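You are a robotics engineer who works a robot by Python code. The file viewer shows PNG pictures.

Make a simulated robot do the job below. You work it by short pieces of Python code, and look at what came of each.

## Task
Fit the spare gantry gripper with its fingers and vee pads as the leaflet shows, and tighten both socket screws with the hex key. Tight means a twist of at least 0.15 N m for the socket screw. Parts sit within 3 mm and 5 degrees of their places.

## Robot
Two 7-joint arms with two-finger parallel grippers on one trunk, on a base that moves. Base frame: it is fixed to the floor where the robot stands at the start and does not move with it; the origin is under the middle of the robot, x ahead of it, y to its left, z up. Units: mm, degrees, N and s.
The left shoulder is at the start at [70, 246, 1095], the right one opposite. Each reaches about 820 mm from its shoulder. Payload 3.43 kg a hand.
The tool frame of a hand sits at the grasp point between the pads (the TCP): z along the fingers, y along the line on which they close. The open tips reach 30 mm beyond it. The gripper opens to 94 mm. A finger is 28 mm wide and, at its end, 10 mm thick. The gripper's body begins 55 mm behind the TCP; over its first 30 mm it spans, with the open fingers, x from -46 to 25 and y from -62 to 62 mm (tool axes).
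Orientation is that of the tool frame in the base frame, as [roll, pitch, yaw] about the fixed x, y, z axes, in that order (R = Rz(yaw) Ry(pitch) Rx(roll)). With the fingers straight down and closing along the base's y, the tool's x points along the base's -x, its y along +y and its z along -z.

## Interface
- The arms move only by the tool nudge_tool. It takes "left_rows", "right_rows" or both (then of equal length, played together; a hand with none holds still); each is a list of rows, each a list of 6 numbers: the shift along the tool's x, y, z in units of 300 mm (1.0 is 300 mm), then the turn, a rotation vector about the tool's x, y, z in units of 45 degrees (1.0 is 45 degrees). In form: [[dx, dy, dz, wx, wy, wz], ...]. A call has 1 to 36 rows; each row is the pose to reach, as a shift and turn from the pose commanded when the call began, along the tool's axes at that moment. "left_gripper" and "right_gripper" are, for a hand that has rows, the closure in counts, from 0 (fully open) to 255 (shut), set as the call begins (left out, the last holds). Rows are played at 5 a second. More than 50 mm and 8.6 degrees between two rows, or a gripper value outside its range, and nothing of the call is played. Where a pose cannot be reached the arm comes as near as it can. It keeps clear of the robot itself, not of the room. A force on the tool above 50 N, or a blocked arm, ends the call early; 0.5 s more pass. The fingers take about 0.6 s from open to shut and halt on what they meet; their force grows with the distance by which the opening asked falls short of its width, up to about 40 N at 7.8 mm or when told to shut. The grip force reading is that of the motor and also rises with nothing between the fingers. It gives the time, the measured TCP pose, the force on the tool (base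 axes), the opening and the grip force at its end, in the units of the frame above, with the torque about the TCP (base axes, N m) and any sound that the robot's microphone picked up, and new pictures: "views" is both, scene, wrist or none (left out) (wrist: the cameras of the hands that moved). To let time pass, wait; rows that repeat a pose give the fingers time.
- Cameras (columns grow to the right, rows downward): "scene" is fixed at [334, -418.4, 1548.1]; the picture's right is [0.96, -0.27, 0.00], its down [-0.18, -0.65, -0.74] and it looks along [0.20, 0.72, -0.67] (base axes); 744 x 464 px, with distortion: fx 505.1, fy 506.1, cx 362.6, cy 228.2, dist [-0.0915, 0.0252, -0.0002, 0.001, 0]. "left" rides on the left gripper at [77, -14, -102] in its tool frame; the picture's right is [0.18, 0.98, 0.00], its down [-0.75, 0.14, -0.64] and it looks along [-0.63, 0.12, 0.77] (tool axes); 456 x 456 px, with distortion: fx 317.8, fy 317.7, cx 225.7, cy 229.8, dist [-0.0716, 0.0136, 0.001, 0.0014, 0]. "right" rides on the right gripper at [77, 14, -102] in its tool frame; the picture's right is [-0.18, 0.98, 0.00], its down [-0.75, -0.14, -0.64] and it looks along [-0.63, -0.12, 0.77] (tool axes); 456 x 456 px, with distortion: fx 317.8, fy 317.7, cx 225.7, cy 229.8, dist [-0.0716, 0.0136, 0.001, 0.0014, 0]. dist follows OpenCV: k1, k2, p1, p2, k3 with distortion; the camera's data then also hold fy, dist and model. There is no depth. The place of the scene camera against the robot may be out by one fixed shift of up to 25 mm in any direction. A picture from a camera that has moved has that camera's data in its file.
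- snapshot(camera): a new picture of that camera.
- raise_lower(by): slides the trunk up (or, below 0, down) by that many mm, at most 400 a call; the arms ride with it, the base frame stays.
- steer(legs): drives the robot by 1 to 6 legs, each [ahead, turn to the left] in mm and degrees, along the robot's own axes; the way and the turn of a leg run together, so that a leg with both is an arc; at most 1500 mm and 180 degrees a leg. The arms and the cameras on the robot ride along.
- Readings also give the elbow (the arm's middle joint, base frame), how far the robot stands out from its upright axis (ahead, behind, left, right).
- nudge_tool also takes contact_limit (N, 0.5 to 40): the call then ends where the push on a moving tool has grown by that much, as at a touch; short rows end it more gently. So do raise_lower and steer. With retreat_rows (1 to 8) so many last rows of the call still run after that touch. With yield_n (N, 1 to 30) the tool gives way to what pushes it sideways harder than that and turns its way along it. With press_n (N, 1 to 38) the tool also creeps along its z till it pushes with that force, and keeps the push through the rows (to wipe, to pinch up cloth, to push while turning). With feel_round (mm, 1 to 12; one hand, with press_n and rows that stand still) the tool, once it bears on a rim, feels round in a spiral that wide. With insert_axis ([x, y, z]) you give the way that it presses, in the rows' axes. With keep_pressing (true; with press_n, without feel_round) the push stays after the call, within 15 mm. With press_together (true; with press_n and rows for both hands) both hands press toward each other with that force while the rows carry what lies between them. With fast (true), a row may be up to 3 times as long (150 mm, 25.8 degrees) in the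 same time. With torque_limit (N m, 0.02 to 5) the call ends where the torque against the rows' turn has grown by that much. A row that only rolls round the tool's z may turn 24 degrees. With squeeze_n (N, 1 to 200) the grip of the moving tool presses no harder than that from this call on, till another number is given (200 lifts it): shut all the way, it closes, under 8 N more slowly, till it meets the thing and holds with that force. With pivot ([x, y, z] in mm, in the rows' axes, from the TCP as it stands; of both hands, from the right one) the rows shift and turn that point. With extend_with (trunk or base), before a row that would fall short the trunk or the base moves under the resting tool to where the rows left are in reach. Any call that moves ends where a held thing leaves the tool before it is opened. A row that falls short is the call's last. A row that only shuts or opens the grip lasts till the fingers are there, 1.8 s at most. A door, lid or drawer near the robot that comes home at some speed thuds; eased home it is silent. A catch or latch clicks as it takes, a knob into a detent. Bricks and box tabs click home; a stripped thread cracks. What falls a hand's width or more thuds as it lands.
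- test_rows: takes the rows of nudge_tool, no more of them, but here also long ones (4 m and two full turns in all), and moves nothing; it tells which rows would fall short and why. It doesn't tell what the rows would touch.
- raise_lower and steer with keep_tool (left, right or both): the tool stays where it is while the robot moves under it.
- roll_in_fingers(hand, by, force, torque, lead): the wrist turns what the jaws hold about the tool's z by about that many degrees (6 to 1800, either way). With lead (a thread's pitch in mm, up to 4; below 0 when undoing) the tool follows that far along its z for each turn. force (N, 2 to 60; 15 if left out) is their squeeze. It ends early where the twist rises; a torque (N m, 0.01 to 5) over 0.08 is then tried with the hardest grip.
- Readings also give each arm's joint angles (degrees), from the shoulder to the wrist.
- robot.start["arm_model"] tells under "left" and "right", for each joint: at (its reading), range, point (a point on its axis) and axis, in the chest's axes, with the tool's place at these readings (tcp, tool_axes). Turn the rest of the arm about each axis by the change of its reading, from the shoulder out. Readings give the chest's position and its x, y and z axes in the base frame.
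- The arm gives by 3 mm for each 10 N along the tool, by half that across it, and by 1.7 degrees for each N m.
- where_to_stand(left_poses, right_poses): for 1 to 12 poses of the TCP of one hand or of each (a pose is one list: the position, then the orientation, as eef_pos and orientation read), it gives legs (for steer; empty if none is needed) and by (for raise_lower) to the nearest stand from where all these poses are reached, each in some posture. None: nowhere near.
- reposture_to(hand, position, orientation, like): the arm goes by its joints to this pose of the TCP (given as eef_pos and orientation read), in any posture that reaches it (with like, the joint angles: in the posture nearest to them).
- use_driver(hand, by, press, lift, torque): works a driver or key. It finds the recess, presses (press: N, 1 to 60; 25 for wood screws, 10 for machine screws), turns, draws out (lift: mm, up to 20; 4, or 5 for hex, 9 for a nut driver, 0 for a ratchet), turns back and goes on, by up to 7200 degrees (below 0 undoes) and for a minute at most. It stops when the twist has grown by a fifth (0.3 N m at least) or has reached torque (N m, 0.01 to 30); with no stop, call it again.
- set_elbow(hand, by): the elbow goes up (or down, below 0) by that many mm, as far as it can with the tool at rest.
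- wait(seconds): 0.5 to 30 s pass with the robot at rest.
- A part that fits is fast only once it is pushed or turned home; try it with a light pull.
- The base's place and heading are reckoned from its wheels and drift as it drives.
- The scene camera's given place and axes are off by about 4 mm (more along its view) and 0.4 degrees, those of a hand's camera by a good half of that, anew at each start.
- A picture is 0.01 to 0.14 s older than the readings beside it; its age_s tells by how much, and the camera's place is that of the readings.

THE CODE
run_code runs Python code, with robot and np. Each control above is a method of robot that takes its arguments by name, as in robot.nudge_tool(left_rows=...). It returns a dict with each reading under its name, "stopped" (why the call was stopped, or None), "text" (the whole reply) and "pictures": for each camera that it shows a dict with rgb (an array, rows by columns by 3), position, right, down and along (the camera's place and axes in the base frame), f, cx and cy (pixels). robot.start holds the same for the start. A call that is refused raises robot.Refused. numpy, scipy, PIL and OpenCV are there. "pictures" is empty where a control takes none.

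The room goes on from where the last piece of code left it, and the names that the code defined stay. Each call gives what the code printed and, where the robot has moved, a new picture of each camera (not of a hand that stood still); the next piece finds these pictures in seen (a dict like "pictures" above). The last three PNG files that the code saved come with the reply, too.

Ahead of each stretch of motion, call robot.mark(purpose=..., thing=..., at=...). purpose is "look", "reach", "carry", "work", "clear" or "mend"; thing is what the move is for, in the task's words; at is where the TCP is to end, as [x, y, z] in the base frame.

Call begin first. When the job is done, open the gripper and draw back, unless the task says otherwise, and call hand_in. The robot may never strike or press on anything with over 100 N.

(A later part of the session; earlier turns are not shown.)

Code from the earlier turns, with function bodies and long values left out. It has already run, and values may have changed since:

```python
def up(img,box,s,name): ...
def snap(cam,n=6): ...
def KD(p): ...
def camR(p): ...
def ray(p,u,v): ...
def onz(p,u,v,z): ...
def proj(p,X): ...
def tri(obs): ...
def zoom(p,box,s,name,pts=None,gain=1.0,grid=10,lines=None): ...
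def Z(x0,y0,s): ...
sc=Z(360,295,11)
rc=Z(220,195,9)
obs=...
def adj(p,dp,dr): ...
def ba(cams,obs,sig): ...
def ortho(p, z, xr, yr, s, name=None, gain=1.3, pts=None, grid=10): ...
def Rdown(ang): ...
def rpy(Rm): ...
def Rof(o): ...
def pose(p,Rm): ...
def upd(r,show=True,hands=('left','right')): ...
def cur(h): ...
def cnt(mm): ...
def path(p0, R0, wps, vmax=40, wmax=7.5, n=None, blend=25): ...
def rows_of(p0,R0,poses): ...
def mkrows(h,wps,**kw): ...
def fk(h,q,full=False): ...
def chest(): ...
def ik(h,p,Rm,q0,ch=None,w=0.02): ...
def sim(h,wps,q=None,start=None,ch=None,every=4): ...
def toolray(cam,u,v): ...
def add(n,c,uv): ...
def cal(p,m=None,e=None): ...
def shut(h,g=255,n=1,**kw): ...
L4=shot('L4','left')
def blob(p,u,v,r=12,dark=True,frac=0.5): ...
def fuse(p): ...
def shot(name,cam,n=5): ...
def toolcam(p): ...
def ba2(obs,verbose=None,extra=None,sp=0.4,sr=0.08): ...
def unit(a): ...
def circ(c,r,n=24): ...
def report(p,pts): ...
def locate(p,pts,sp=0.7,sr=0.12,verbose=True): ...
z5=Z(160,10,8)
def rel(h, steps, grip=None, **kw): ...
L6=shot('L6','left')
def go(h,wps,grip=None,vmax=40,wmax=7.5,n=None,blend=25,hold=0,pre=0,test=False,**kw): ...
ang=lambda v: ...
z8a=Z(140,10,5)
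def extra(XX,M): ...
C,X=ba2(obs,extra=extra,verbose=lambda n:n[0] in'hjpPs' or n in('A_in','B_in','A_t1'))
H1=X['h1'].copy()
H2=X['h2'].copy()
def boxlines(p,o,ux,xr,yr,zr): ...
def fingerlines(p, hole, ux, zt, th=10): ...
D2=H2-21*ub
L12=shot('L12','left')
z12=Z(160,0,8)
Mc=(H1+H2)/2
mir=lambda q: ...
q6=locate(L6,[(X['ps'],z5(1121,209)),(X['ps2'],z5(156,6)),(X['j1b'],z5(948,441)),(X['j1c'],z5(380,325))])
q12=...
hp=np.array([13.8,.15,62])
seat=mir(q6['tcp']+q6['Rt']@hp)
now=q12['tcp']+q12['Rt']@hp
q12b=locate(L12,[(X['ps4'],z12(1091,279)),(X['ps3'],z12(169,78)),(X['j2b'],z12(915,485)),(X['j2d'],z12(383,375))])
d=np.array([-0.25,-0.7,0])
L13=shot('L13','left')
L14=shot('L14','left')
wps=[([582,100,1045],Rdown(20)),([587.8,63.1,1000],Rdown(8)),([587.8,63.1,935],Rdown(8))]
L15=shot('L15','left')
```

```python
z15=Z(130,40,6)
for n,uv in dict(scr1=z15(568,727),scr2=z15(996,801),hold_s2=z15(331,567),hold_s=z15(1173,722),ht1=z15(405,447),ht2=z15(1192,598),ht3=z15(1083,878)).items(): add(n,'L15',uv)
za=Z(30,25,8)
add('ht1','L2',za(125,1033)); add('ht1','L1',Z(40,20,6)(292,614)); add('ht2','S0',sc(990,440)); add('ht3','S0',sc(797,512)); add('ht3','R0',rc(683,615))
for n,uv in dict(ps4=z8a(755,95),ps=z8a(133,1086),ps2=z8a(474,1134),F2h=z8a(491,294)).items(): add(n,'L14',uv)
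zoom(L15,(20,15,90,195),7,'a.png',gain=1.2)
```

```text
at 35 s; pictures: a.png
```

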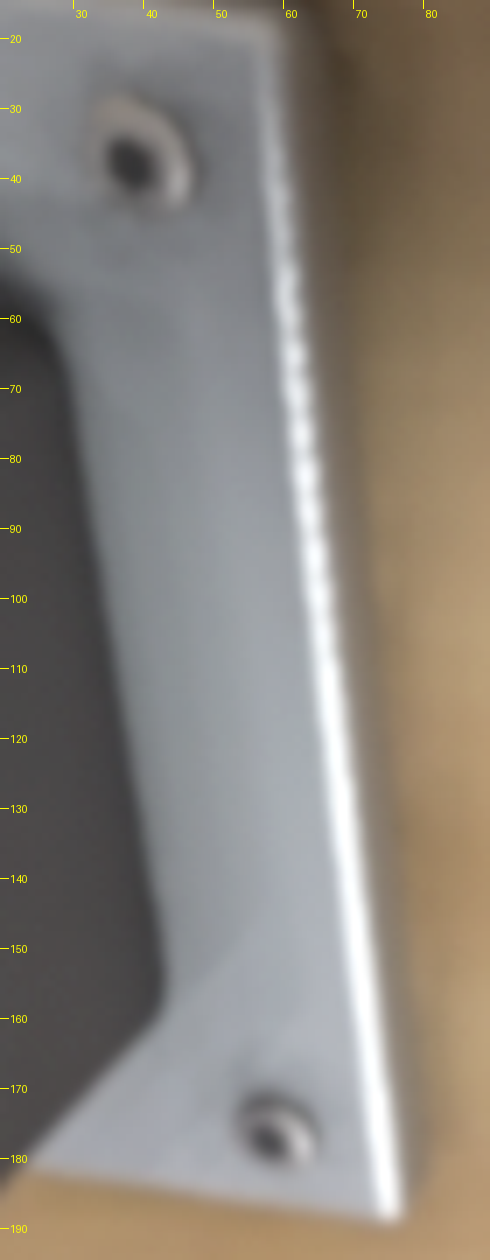

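```python
za=Z(20,15,7); add('ps2','L15',za(130,163)); add('ps','L15',za(269,1141))
for n,uv in dict(ps4=z12(1091,279),ps3=z12(169,78),j2b=z12(915,485),j2d=z12(383,375)).items(): add(n,'L12',uv)
obs['P1c']=[o for o in obs['P1c'] if o[0]!='L11']
C,X=ba2(obs,extra=extra,verbose=lambda n:n[0] in'hps' or n in('A_in','B_in','A_t1','P1a'))
c15=C['L15']; zt=X['scr1'][2]
print('head dia',np.linalg.norm(onz(c15,*z15(498,722),zt)-onz(c15,*z15(638,732),zt)))
zh=X['ht1'][2]; print('shank dia',np.linalg.norm(onz(c15,*z15(527,635),zh)-onz(c15,*z15(613,640),zh)),'holder top',zh)
T4=toolcam(L4)
print('screw in tool',onz(T4,*z15(568,727),L15['tcp'][2]-zt))
for z in (58,59,60): print(z,onz(T4,238.4,88.6,z).round(2),onz(T4,230.1,129.9,z).round(2))
# finger tip corners
for uv,y in((z15(820,738),15.8),(z15(739,1025),15.8)):
    d=ray(T4,*uv);o=T4['position'];print(o+d*(y-o[1])/d[1])
```

```text
left [ 0.99 -0.94  1.85 -0.18 -0.11 -0.1 ]
right [ 0.55  0.42 -0.94  0.04 -0.03 -0.07]
scene [  6.6   -7.41 -10.31  -0.09  -0.14  -0.26]
  L0 [ 0.1  -0.04 -0.   -0.03 -0.04  0.04]
  L1 [-0.54 -0.16 -0.03  0.03  0.06  0.05]
  L11 [ 0.44 -0.33  0.2  -0.03 -0.07  0.01]
  L12 [-0.12  0.42 -0.07  0.04  0.02  0.01]
  L14 [-0.09 -0.08 -0.04 -0.01  0.02 -0.02]
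  L15 [ 0.22 -0.06 -0.48 -0.02 -0.06 -0.02]
  L2 [ 0.4   0.12  0.09 -0.01 -0.   -0.04]
  L4 [-0.33  0.19  0.15  0.04  0.07 -0.03]
  L5 [ 0.1  -0.01  0.05  0.02 -0.03 -0.  ]
  L8 [-0.19 -0.17  0.08 -0.06  0.02  0.05]
  L9 [ 0.04  0.1  -0.01  0.   -0.01 -0.01]
  R0 [-0.04  0.03  0.07 -0.01 -0.    0.01]
A_in [515.   33.  861.2] [('S0', [0.1, -0.1]), ('R0', [0.1, -0.2]), ('L0', [0.9, -0.1]), ('L1', [-0.1, -0.1]), ('L2', [0.1, -0.1])]
A_t1 [494.   51.2 910.9] [('S0', [-0.3, -0.1]), ('R0', [-0.2, -0.0]), ('L0', [-0.3, 0.8]), ('L1', [0.4, 0.1]), ('L2', [-0.3, 0.0])]
hold_s [595.9  -1.3 854.8] [('S0', [-0.0, 0.2]), ('R0', [-0.2, 0.0]), ('L0', [0.3, 0.5]), ('L15', [-0.1, 0.0])]
hold_c [582.9  -7.8 849. ] [('S0', [0.0, -0.0]), ('R0', [-0.0, -0.0])]
scr1 [587.5  62.6 880.7] [('S0', [0.2, 0.5]), ('L0', [-0.1, 0.3]), ('L1', [0.2, 0.4]), ('L2', [-0.0, -0.0]), ('L15', [0.1, -0.1])]
scr2 [593.1  23.1 880.7] [('S0', [0.1, 0.3]), ('L0', [-0.4, 0.3]), ('L1', [0.1, 0.0]), ('L2', [-0.1, -0.0]), ('L15', [-0.3, 0.0])]
h1 [570.7 181.  928.9] [('S0', [-0.1, 0.6]), ('L0', [-0.0, -0.4]), ('L4', [-0.1, 0.1])]
h2 [545.3 358.9 928.8] [('S0', [0.1, 0.4]), ('L0', [-0.2, -0.7]), ('L11', [0.0, -0.0]), ('L8', [-0.1, 0.2])]
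ps [533.7 155.9 861.6] [('S0', [-0.1, -0.0]), ('L0', [-0.2, -0.6]), ('L1', [-0.5, 1.7]), ('L4', [0.3, 0.2]), ('L8', [0.2, -0.5]), ('L5', [-0.1, 0.2]), ('L14', [0.3, 0.1]), ('L15', [0.2, -0.2])]
pc [526.3 146.  857.8] [('S0', [-0.2, -0.0]), ('L0', [0.9, -0.4]), ('L1', [-1.2, 0.1]), ('L4', [0.2, -0.2])]
P1a [435.8 204.5 880.3] [('S0', [-0.4, 0.3]), ('L0', [0.8, 0.0]), ('L4', [0.2, 0.3]), ('L11', [0.7, 0.2]), ('L8', [0.0, -0.2])]
hold_s2 [583.9  86.2 855.3] [('L1', [0.1, -0.1]), ('L0', [0.6, 0.7]), ('R0', [0.1, 0.3]), ('L2', [0.1, -0.2]), ('L15', [-0.2, 0.1])]
ps2 [612.9 167.  861.6] [('L4', [-0.1, 0.0]), ('L1', [0.4, -0.0]), ('S0', [0.1, -0.1]), ('L5', [-0.4, 0.0]), ('L14', [-0.6, -0.1]), ('L15', [0.1, -0.0])]
ps4 [582.4 383.9 861.6] [('L11', [-0.1, -0.1]), ('L8', [-0.3, 0.5]), ('L14', [-0.0, 0.0]), ('L12', [-0.1, 0.1])]
ps3 [503.  372.8 861.6] [('L8', [0.0, -0.5]), ('S0', [0.1, -0.1]), ('L11', [0.0, -0.3]), ('L12', [-0.0, 0.1])]
B_in [494.4 -65.7 861.1] [('L9', [0.1, -0.0]), ('S0', [-0.2, -0.2])]
ht1 [600.7  82.5 862.5] [('L15', [0.4, -0.1]), ('L2', [0.2, 0.1]), ('L1', [-0.1, 0.4])]
ht2 [611.1   7.4 862.4] [('L15', [0.1, -0.0]), ('S0', [-0.3, -0.0])]
ht3 [579.6   2.6 862.9] [('L15', [-0.2, 0.0]), ('S0', [0.3, 0.0]), ('R0', [-0.4, 0.1])]
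head dia 12.533750462626696
shank dia 8.329862004804976 holder top 862.5485368453639
screw in tool [-1.89638345 -0.01324687 54.38201282]
58 [35.24 -0.04 58.  ] [14.19  0.1  58.  ]
59 [34.97  0.05 59.  ] [13.78  0.19 59.  ]
60 [34.7   0.14 60.  ] [13.38  0.28 60.  ]
[14.99624634 15.8        26.67323497]
[-10.6055544   15.8         25.03434982]
at 35 s; pictures: none, as the robot has not moved
```

```python
def toolrel(h,steps,grip=None,**kw):
    rows=[[float(v) for v in np.r_[np.array(s[:3],float)/300,(np.array(s[3:],float)/45 if len(s)>3 else np.zeros(3))]] for s in steps]
    a={h+'_rows':rows}
    if grip is not None: a[h+'_gripper']=grip
    return upd(robot.nudge_tool(**a,**kw),hands=(h,))
r=toolrel('left',[[-0.7,0,9],[-1.2,0,20],[-1.2,0,28],[-1.2,0,32],[-1.2,0,33.2]])
L16=shot('L16','left'); T4=toolcam(L4)
zoom(L16,(160,110,320,240),8,'a.png',gain=1.3,pts=proj(T4,circ([0,0,21],6.5,12)+[[0,0,21]]))
```

```text
t 35.8 stopped: None
  left [587.7, 60.5, 899.9] [-180.0, 0.1, 8.3] F [0.7, 0.7, -0.3] T [0.0, 0.0, -0.01] open 31.6 grip 0.2
   q [96.1, 16.6, 79.6, 68.5, 67.1, 101.5, 27.7] elbow [353.8, 302.5, 1120.3]
  out [690.0, 272.0, 375.0, 448.0] chest [-0.1, 0.3, 1095.8] {}
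at 36 s; pictures: scene, left, a.png
```

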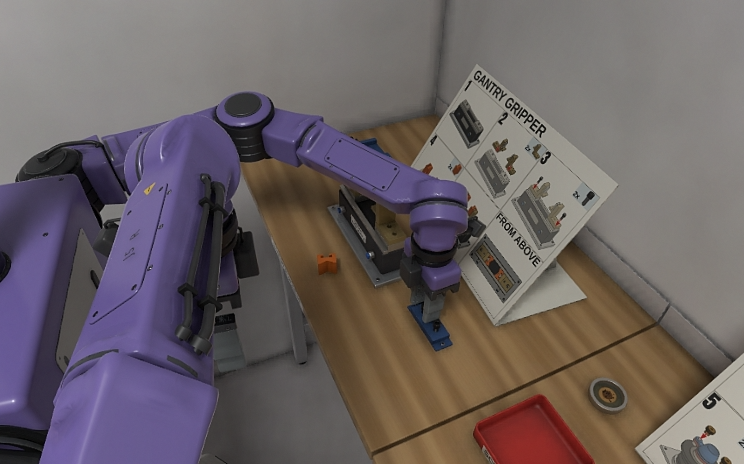

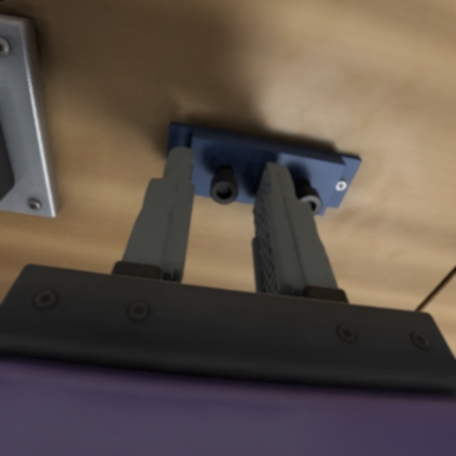

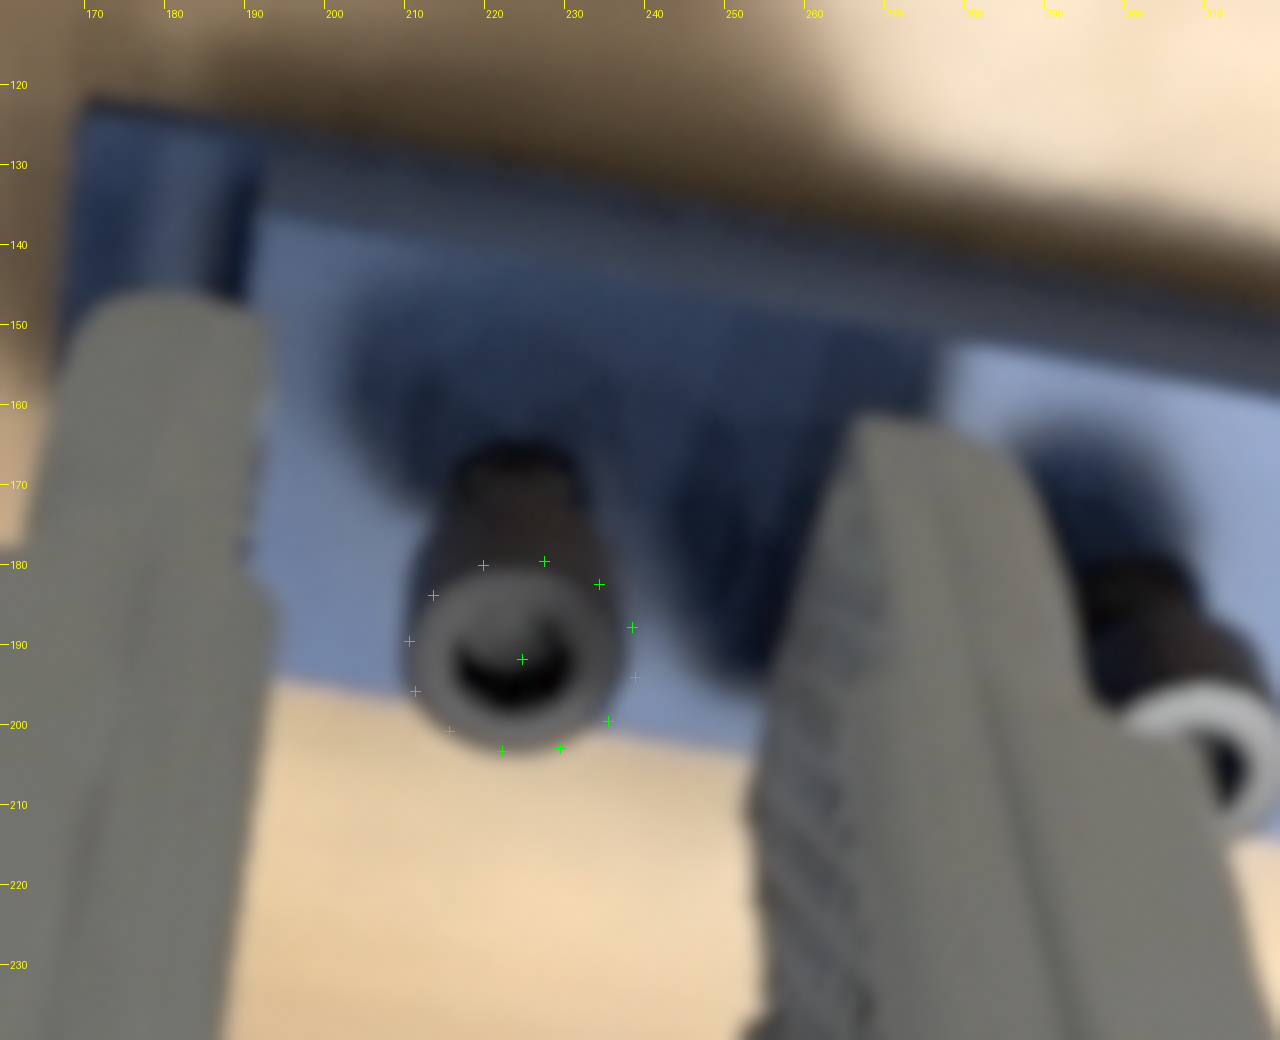

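```python
r=shut('left')
L17=shot('L17','left')
robot.mark(purpose='carry',thing='first socket screw',at=[570.7,181,985])
p0,_=cur('left')
wps=[(p0+[0,0,35],Rdown(8.3)),([583,95,1005],Rdown(8)),([570.7,181,1012],Rdown(8))]
r=go('left',wps,vmax=28,blend=16,hold=1)
L18=shot('L18','left')
zoom(L17,(170,120,290,240),8,'a.png',gain=1.3,pts=proj(T4,circ([0,0,20],6.5,12)+[[0,0,20]]))
zoom(L18,(150,70,310,240),8,'b.png',gain=1.3,pts=proj(T4,[[0,0,20],[0,0,28],[0,0,48]]))
```

```text
t 36.4 stopped: None
  left [587.9, 60.6, 899.6] [-180.0, 0.1, 8.3] F [0.2, -1.4, -0.4] T [0.03, -0.05, 0.0] open 11.5 grip 39.8
   q [96.0, 16.6, 79.5, 68.4, 67.1, 101.4, 27.7] elbow [353.8, 302.5, 1120.3]
  out [690.0, 272.0, 374.0, 448.0] chest [-0.1, 0.4, 1095.8] {}
t 38.9 stopped: None
  left [569.0, 183.0, 1011.9] [-179.9, -0.1, 7.8] F [0.1, -0.5, 0.0] T [-0.02, 0.0, 0.04] open 11.5 grip 40.2
   q [110.3, 35.7, 78.3, 80.6, 68.3, 114.0, 13.8] elbow [310.7, 393.5, 1175.0]
  out [672.0, 272.0, 465.0, 448.0] chest [0.3, 0.0, 1092.7] {}
at 39 s; pictures: scene, left, a.png, b.png
```

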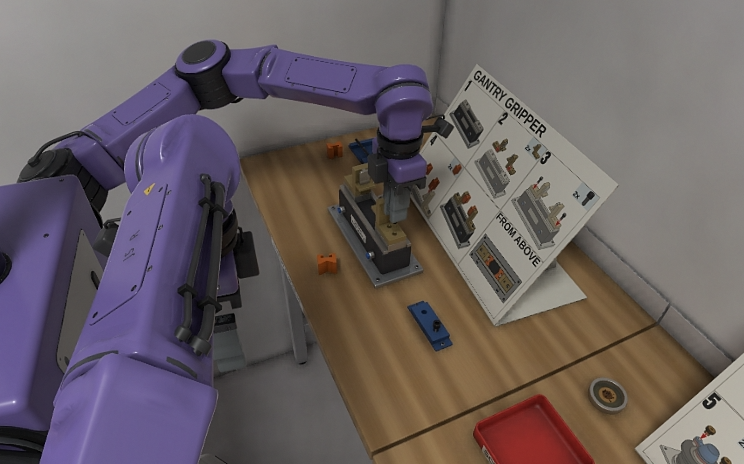

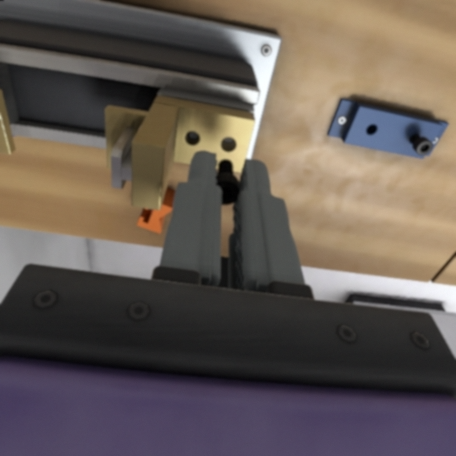

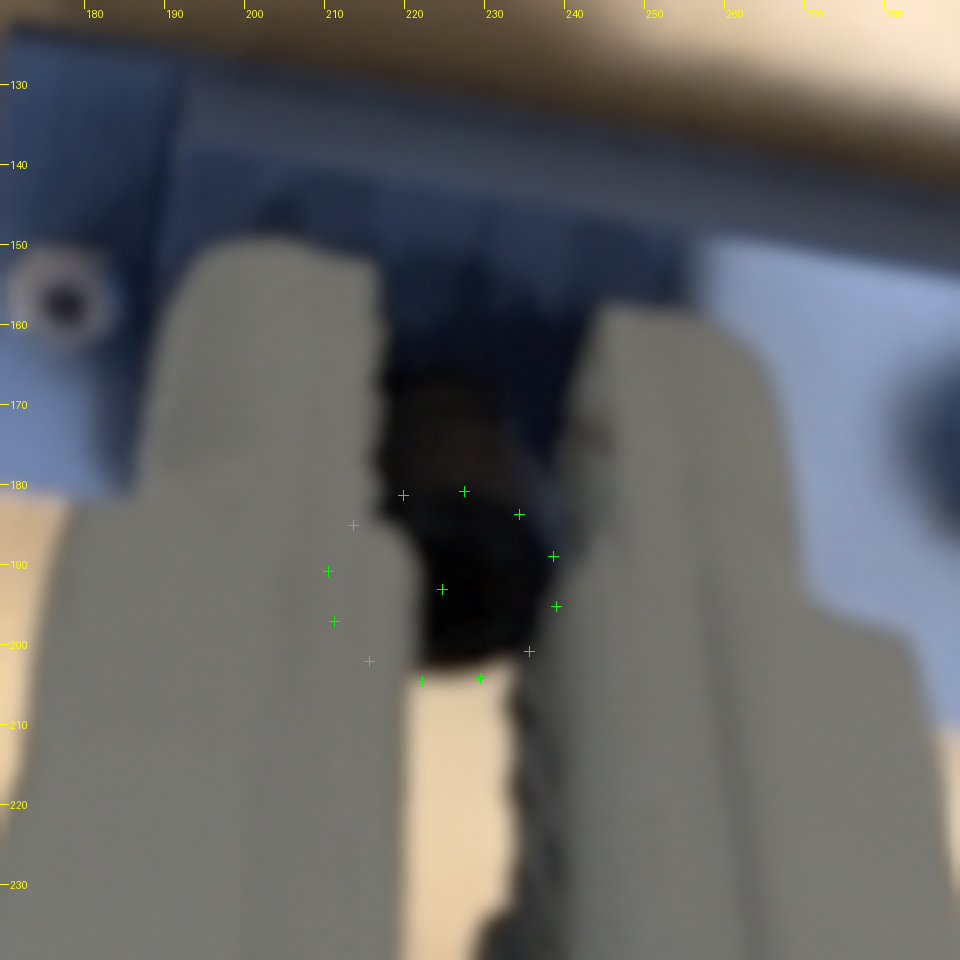

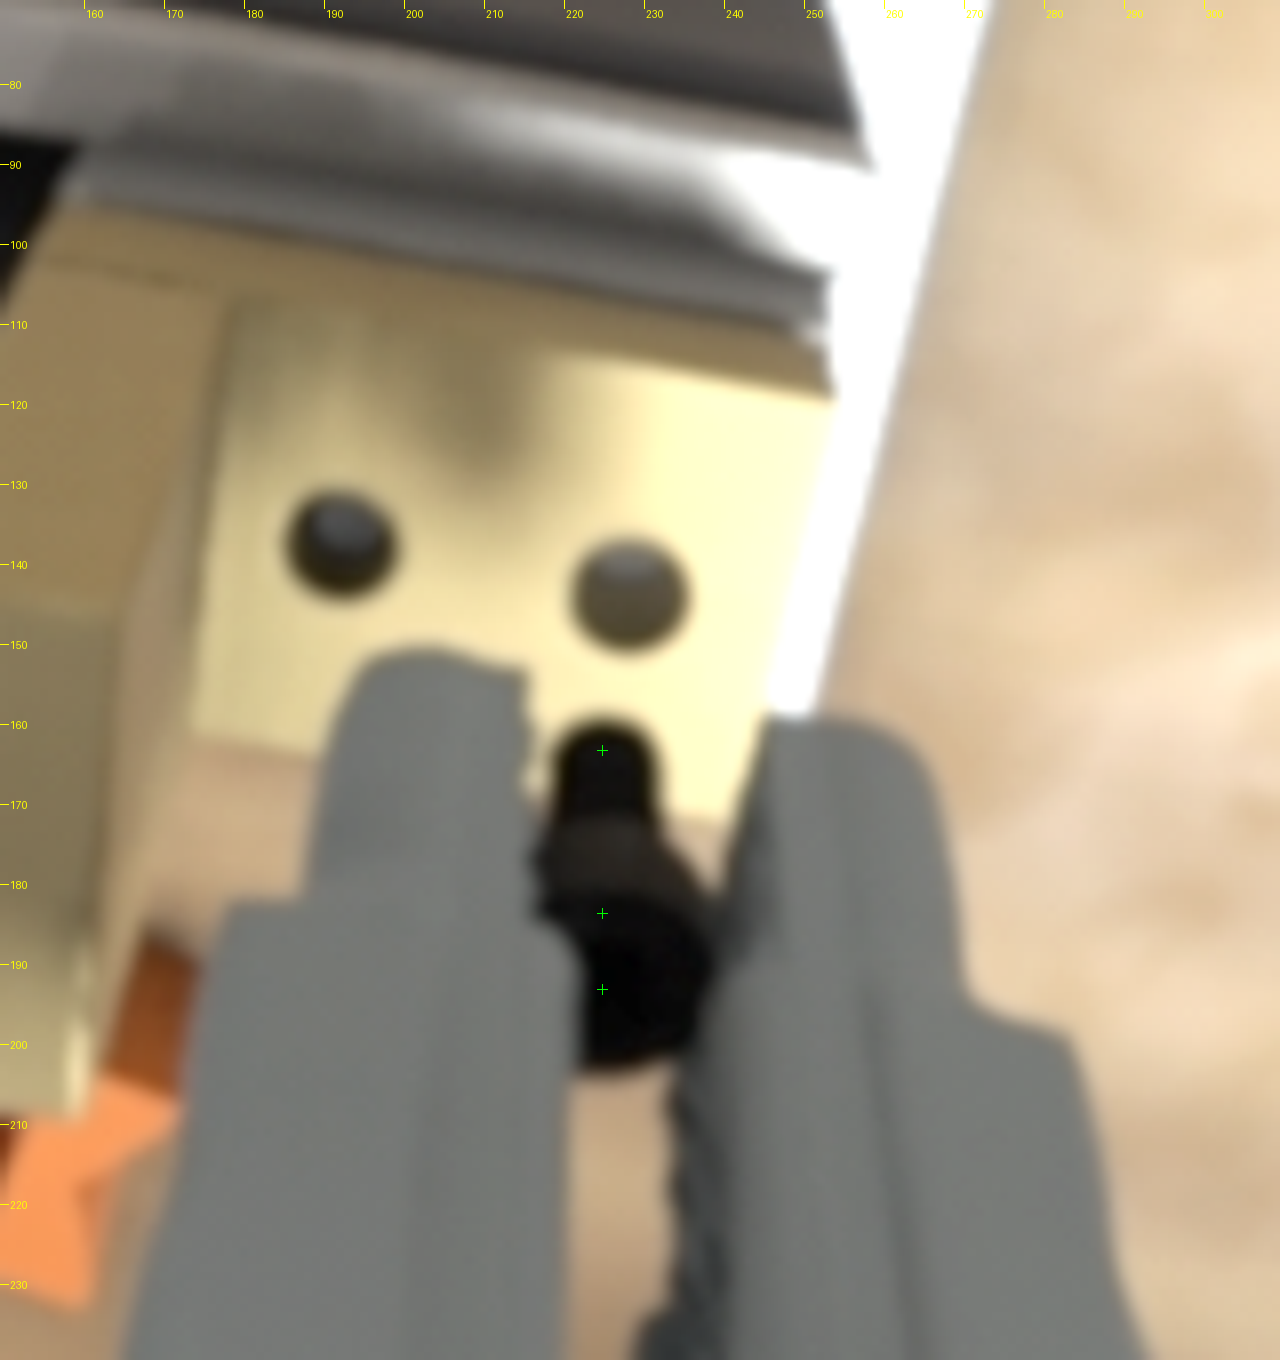

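```python
z18=Z(150,70,8); z8c=Z(180,20,7)
add('F1h','L18',z18(630,595)); add('F1d','L18',z18(342,545)); add('F1h','L8',z8c(401,334)); add('F1d','L8',z8c(353,579))
add('F1e','L18',z18(834,399)); add('F1e','L8',z8c(228,138))
print(blob(L18,228,144,11),blob(L18,265,49,4),blob(L18,341,120,3,frac=0.4))
add('ps2','L18',blob(L18,265,49,4)[0])
zoom(L18,(320,85,456,170),10,'a.png'); zoom(L18,(245,30,285,70),14,'b.png')
```

```text
((228.06873607635498, 144.11624908447266), array([14.2, 15.1])) ((264.80361318588257, 48.20065259933472), array([8.3, 9.4])) ((341.4737753868103, 120.04636287689209), array([6.2, 7.9]))
at 39 s; pictures: a.png, b.png
```

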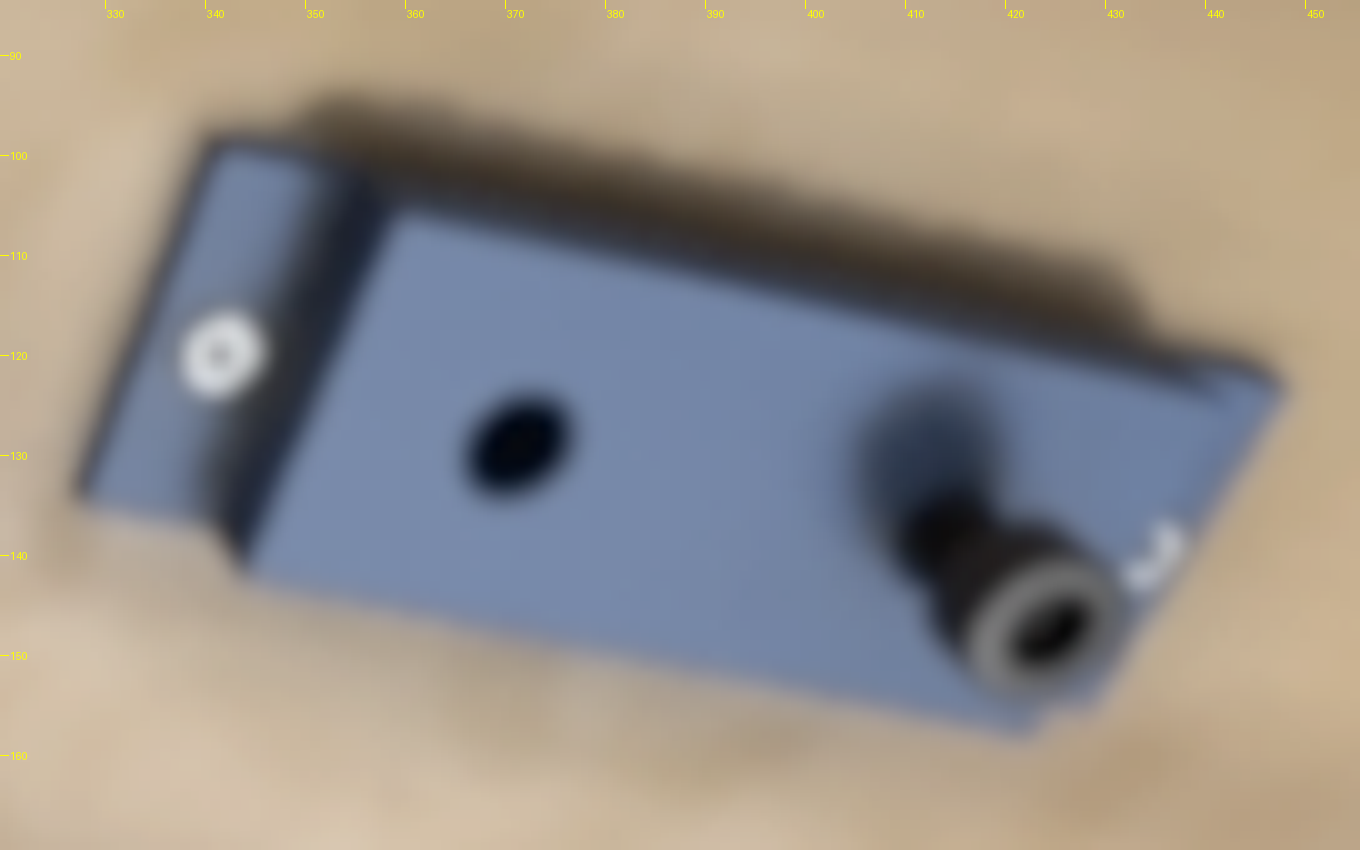

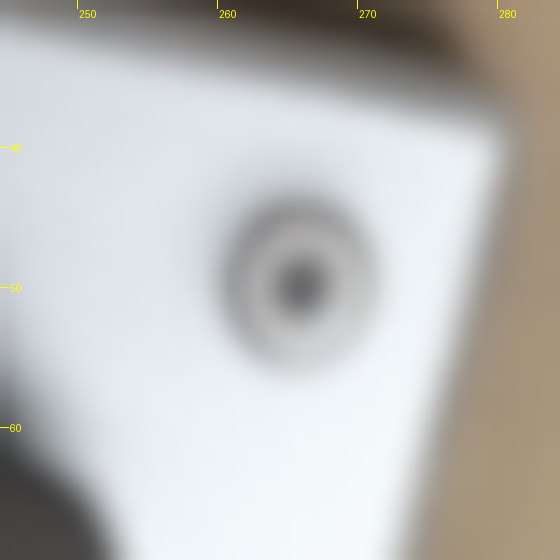

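```python
za=Z(320,85,10)
add('ps2','L18',Z(245,30,14)(301,287)); add('hold_s2','L18',za(220,355)); add('ht1','L18',za(398,207)); add('scr2','L18',za(1048,629)); add('ht3','L18',za(1028,742))
C,X=ba2(obs,extra=extra,verbose=lambda n:n[0] in'F' or n in('h1','h2','scr2','ps2','A_in'))
T4=toolcam(L4)
def tool_of(p,q):  # point q in the tool frame of picture p (adjusted camera)
    T=toolcam(p); return T['position']+camR(T).T@(camR(p)@(q-p['position']))
print(tool_of(C['L18'],X['F1h']),tool_of(C['L18'],X['F1d']),tool_of(C['L18'],X['h1']))
for z in (44,46,48): print(onz(T4,224.8,165.5,z))
```

```text
left [ 1.06 -1.01  1.77 -0.2  -0.12 -0.11]
right [ 0.53  0.41 -0.98  0.04 -0.02 -0.07]
scene [  6.57  -7.47 -10.27  -0.09  -0.13  -0.27]
  L0 [ 0.1  -0.07 -0.03 -0.04 -0.03  0.03]
  L1 [-0.55 -0.15 -0.04  0.03  0.06  0.05]
  L11 [ 0.43 -0.35  0.21 -0.04 -0.07  0.01]
  L12 [-0.12  0.41 -0.07  0.03  0.02  0.01]
  L14 [-0.11 -0.09 -0.03 -0.01  0.02 -0.02]
  L15 [ 0.16 -0.06 -0.59 -0.01 -0.06 -0.01]
  L18 [ 0.11  0.07  0.24 -0.02 -0.01  0.  ]
  L2 [ 0.37  0.13  0.07 -0.01 -0.   -0.04]
  L4 [-0.33  0.18  0.13  0.04  0.07 -0.03]
  L5 [ 0.11 -0.02  0.04  0.02 -0.03 -0.  ]
  L8 [-0.18 -0.19  0.02 -0.06  0.02  0.05]
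  L9 [ 0.03  0.1  -0.01  0.   -0.01 -0.01]
  R0 [-0.04  0.03  0.07 -0.01 -0.    0.01]
A_in [514.9  33.  861.1] [('S0', [0.1, -0.1]), ('R0', [0.1, -0.2]), ('L0', [0.9, -0.1]), ('L1', [-0.1, -0.1]), ('L2', [0.1, -0.1])]
scr2 [593.1  23.1 880.7] [('S0', [0.1, 0.3]), ('L0', [-0.4, 0.3]), ('L1', [0.1, 0.0]), ('L2', [-0.1, -0.0]), ('L15', [-0.2, 0.0]), ('L18', [0.0, -0.1])]
h1 [570.7 180.9 928.9] [('S0', [-0.0, 0.6]), ('L0', [-0.0, -0.5]), ('L4', [-0.1, 0.1])]
h2 [545.3 358.9 928.9] [('S0', [0.1, 0.4]), ('L0', [-0.2, -0.7]), ('L11', [0.0, -0.0]), ('L8', [-0.1, 0.2])]
ps2 [612.9 167.  861.8] [('L4', [-0.0, 0.0]), ('L1', [0.4, 0.0]), ('S0', [0.1, -0.2]), ('L5', [-0.3, -0.0]), ('L14', [-0.6, -0.1]), ('L15', [0.1, 0.1]), ('L18', [-0.1, -0.3])]
F1h [570.2 181.3 940.2] [('L18', [-0.2, 0.1]), ('L8', [-0.1, -0.2])]
F1d [567.4 202.  940.2] [('L18', [-0.2, 0.1]), ('L8', [-0.1, -0.3])]
F1e [588.2 172.1 938.7] [('L18', [0.5, -0.2]), ('L8', [0.2, 0.4])]
[ 0.23345057  1.84208527 71.41793409] [  0.27099134 -19.07233052  71.38185733] [ 0.6753251   2.2739542  82.66627212]
[ 0.85221704 -0.19222736 44.        ]
[-0.21857221  0.00970047 46.        ]
[-1.28936146  0.21162829 48.        ]
at 39 s; pictures: none, as the robot has not moved
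```

```python
r=toolrel('left',[[0.2,1.0,6],[0.25,1.6,14],[0.25,1.6,19],[0.25,1.6,20]]+[[0.25,1.6,20]])
L19=shot('L19','left'); c=cal(L19)
zoom(L19,(160,100,300,220),9,'a.png',pts=proj(c,[X['F1h'],X['F1d'],X['F1e']]))
```

```text
t 40.1 stopped: None
  left [572.1, 181.5, 992.3] [-179.9, -0.1, 7.8] F [-0.5, -0.5, -0.8] T [0.0, 0.0, -0.01] open 11.5 grip 39.9
   q [108.1, 35.9, 78.3, 81.4, 68.1, 111.5, 15.6] elbow [309.5, 393.8, 1167.6]
  out [673.0, 272.0, 466.0, 448.0] chest [0.4, 0.0, 1092.7] {}
at 40 s; pictures: scene, left, a.png
```

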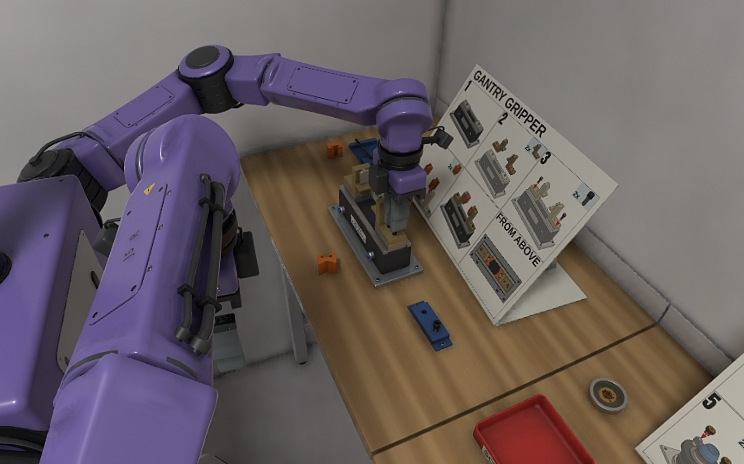

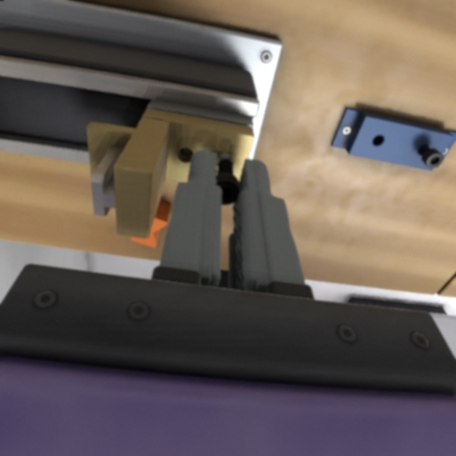

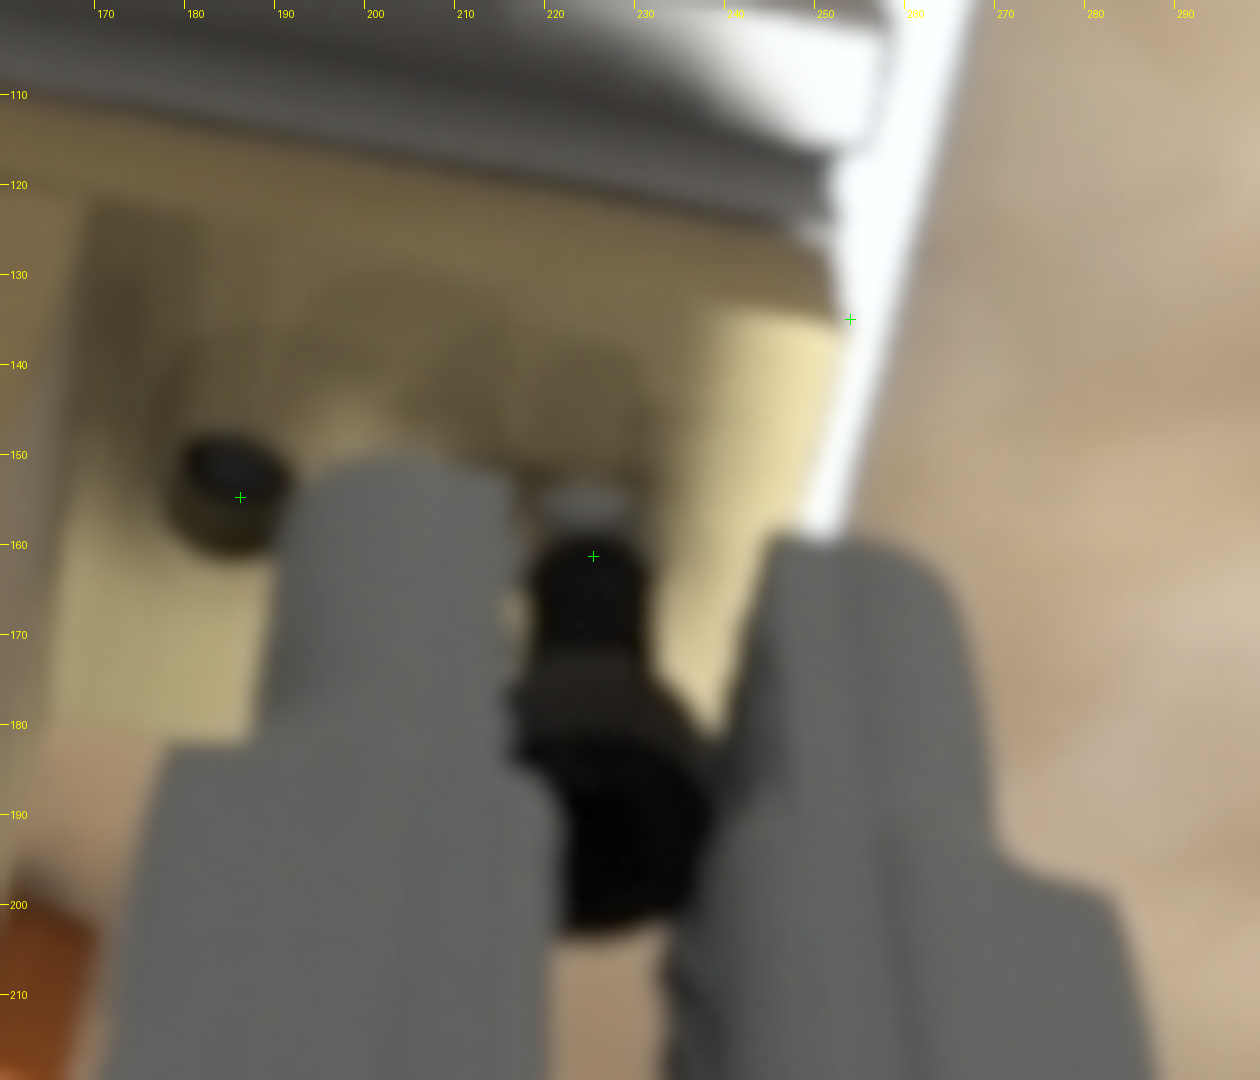

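```python
z19=Z(160,100,9)
q19=locate(L19,[(X['F1d'],z19(230,496)),(X['ps2'],blob(L19,266,57,3,frac=0.6)[0]),(X['F1e'],z19(842,322)),(X['hold_s2'],(346.3,130.5))])
d=tool_of(q19,X['F1h']); print(d, blob(L19,266,57,3,frac=0.6))
dx,dy=float(np.clip(d[0],-1.5,1.5)),float(np.clip(d[1],-1,1))
r=toolrel('left',[[dx,dy,z] for z in (1,3,5,7,9,11,13,15,17,19,21)],contact_limit=4)
L20=shot('L20','left'); zoom(L20,(160,100,300,220),9,'a.png',pts=proj(cal(L20),[X['F1h'],X['F1d'],X['F1e']]))
```

```text
err [ 0.01 -0.59 -0.45  0.04  0.02  0.04] res [[0.1, 0.2], [0.0, 0.0], [0.0, -0.2], [-0.2, -0.0]] tcp [571.05 181.29 991.83] [-179.86   -0.08    7.82]
[-0.89392164  0.00371944 51.67355942] ((265.99000549316406, 56.72708225250244), array([3.9, 4.3]))
t 43.0 stopped: stopped in row 11 (left hand): the force on the tool changed by as much as was asked; the commanded pose now lies on the row's line, as far along as the tool got
  left [570.1, 181.0, 974.0] [-179.9, -0.1, 7.8] F [0.0, 0.6, 0.2] T [0.0, 0.0, -0.02] open 11.5 grip 39.6
   q [106.2, 36.5, 78.3, 82.4, 67.8, 109.3, 17.2] elbow [311.3, 397.0, 1158.8]
  out [672.0, 272.0, 469.0, 448.0] chest [0.3, 0.0, 1092.6] {}
at 43 s; pictures: scene, left, a.png
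```

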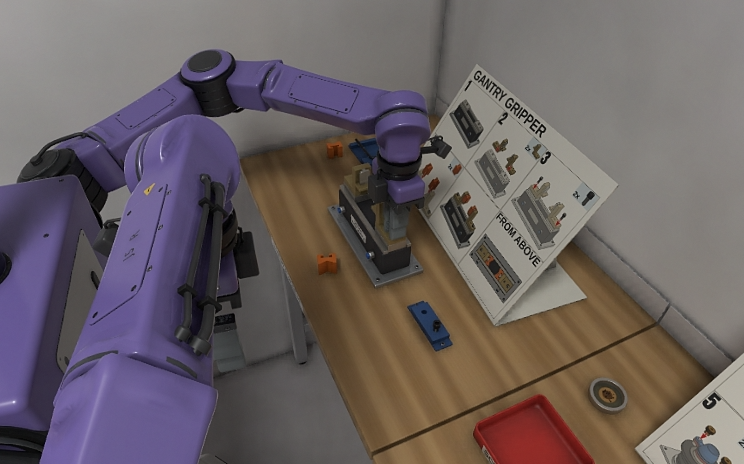

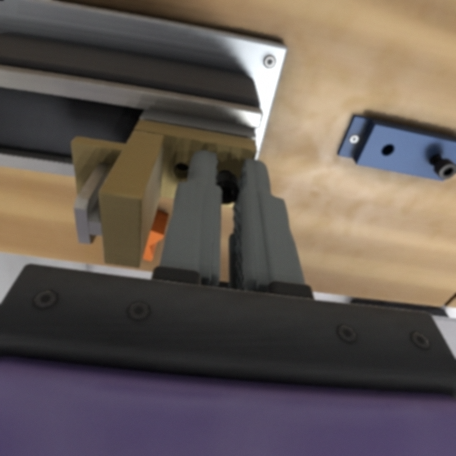

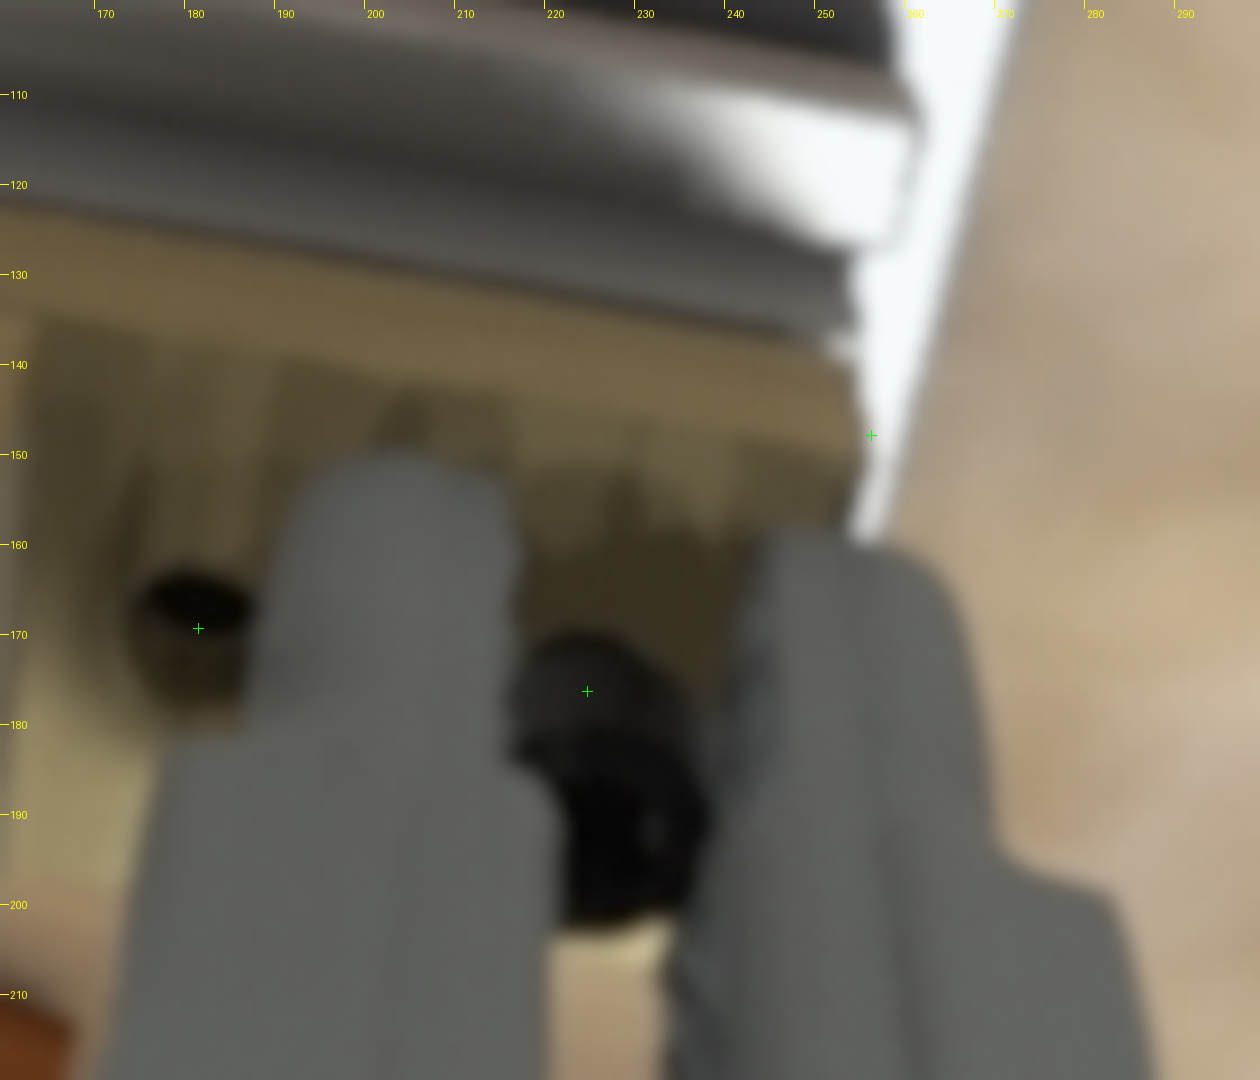

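```python
robot.mark(purpose='work',thing='first socket screw',at=[570.1,181,971.5])
r=robot.roll_in_fingers(hand='left',by=720,force=15,torque=0.06,lead=1.25); upd(r,hands=('left',)); print(r['text'])
L21=shot('L21','left'); zoom(L21,(160,100,300,220),9,'a.png',gain=1.6,pts=proj(cal(L21),[X['F1h'],X['F1d'],X['F1e']]))
```

```text
t 86.8 stopped: None
  left [572.0, 182.1, 971.4] [-179.9, 0.2, 8.1] F [0.4, 1.2, 0.5] T [-0.02, -0.04, 0.03] open 19.8 grip 0.1
   q [115.2, 33.8, 64.8, 82.1, 81.4, 100.1, 19.6] elbow [308.0, 385.4, 1190.2]
  out [673.0, 272.0, 463.0, 448.0] chest [0.3, -0.1, 1092.7] {}
time: 86.8
left_eef_pos: [572.0, 182.1, 971.4]
left_orientation: [-179.9, 0.2, 8.1]
left_wrist_force: [0.4, 1.2, 0.5]
left_mean force: [0.24, -0.05, 0.26]
left_torque: [-0.02, -0.04, 0.03]
left_opening: 19.8
left_grip_force: 0.1
left_joint angles: [115.2, 33.8, 64.8, 82.1, 81.4, 100.1, 19.6]
left_elbow: [308.0, 385.4, 1190.2]
right_eef_pos: [289.1, -52.9, 1103.2]
right_orientation: [179.9, -0.1, -180.0]
right_wrist_force: [0.7, -0.1, -0.6]
right_mean force: [-0.23, -0.31, 0.02]
right_torque: [0.01, -0.02, 0.0]
right_opening: 94.0
right_grip_force: 0.1
right_joint angles: [142.1, 33.9, 81.2, 122.6, 104.8, 104.1, -129.1]
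right_elbow: [231.0, -381.0, 1294.2]
trunk travel left (down, up): [-674.0, 166.0]
robot x, y, heading: [0.7, 0.1, -0.1]
stands out: [673.0, 272.0, 463.0, 448.0]
chest position: [0.3, -0.1, 1092.7]
chest axes: [[1.0, 0.0, -0.0001], [0.0, 1.0, 0.0], [0.0001, 0.0, 1.0]]
fingers rolled: 720.0
strokes: 6
at 87 s; pictures: scene, left, a.png
```

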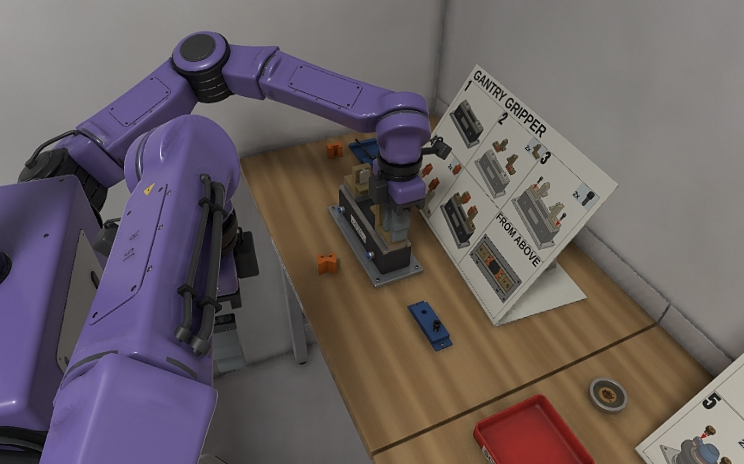

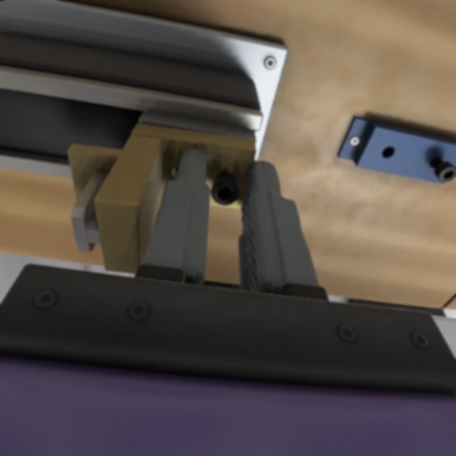

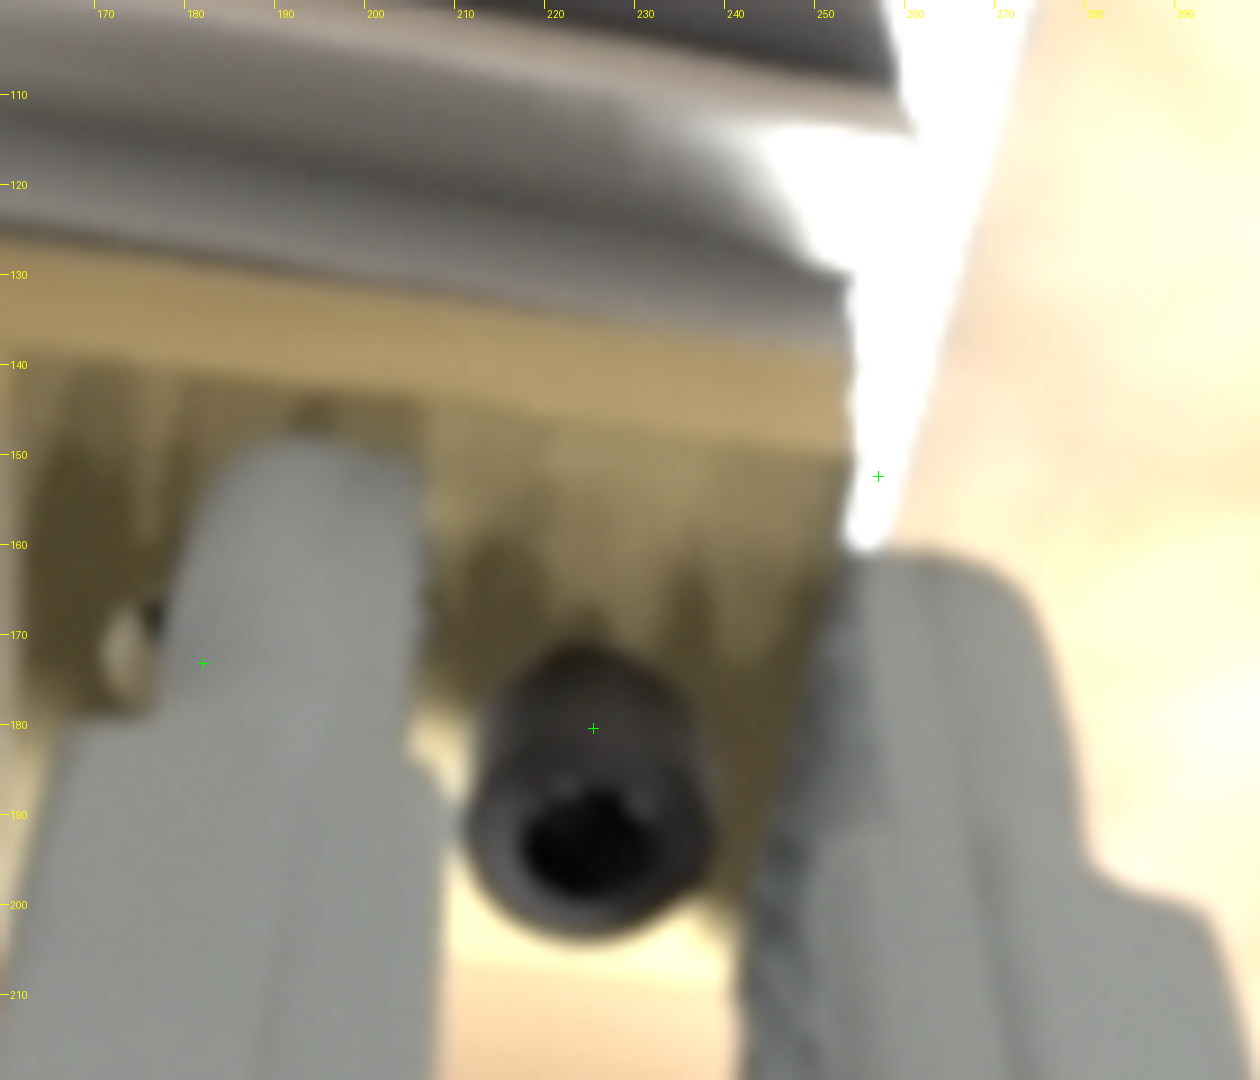

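```python
ubb=(X['F1d']-X['F1h']);ubb[2]=0;ubb/=np.linalg.norm(ubb)
zoom(L20,(50,40,290,290),5,'a.png',gain=1.2,lines=fingerlines(cal(L20),X['F1h'],unit(98),940.2))
zoom(L21,(50,40,290,290),5,'b.png',gain=1.2,lines=fingerlines(cal(L21),X['F1h'],unit(98),940.2))
S2=shot('S2','scene',10); zoom(S2,(345,160,425,265),11,'c.png',gain=1.4)
```

```text
at 87 s; pictures: a.png, b.png, c.png
```

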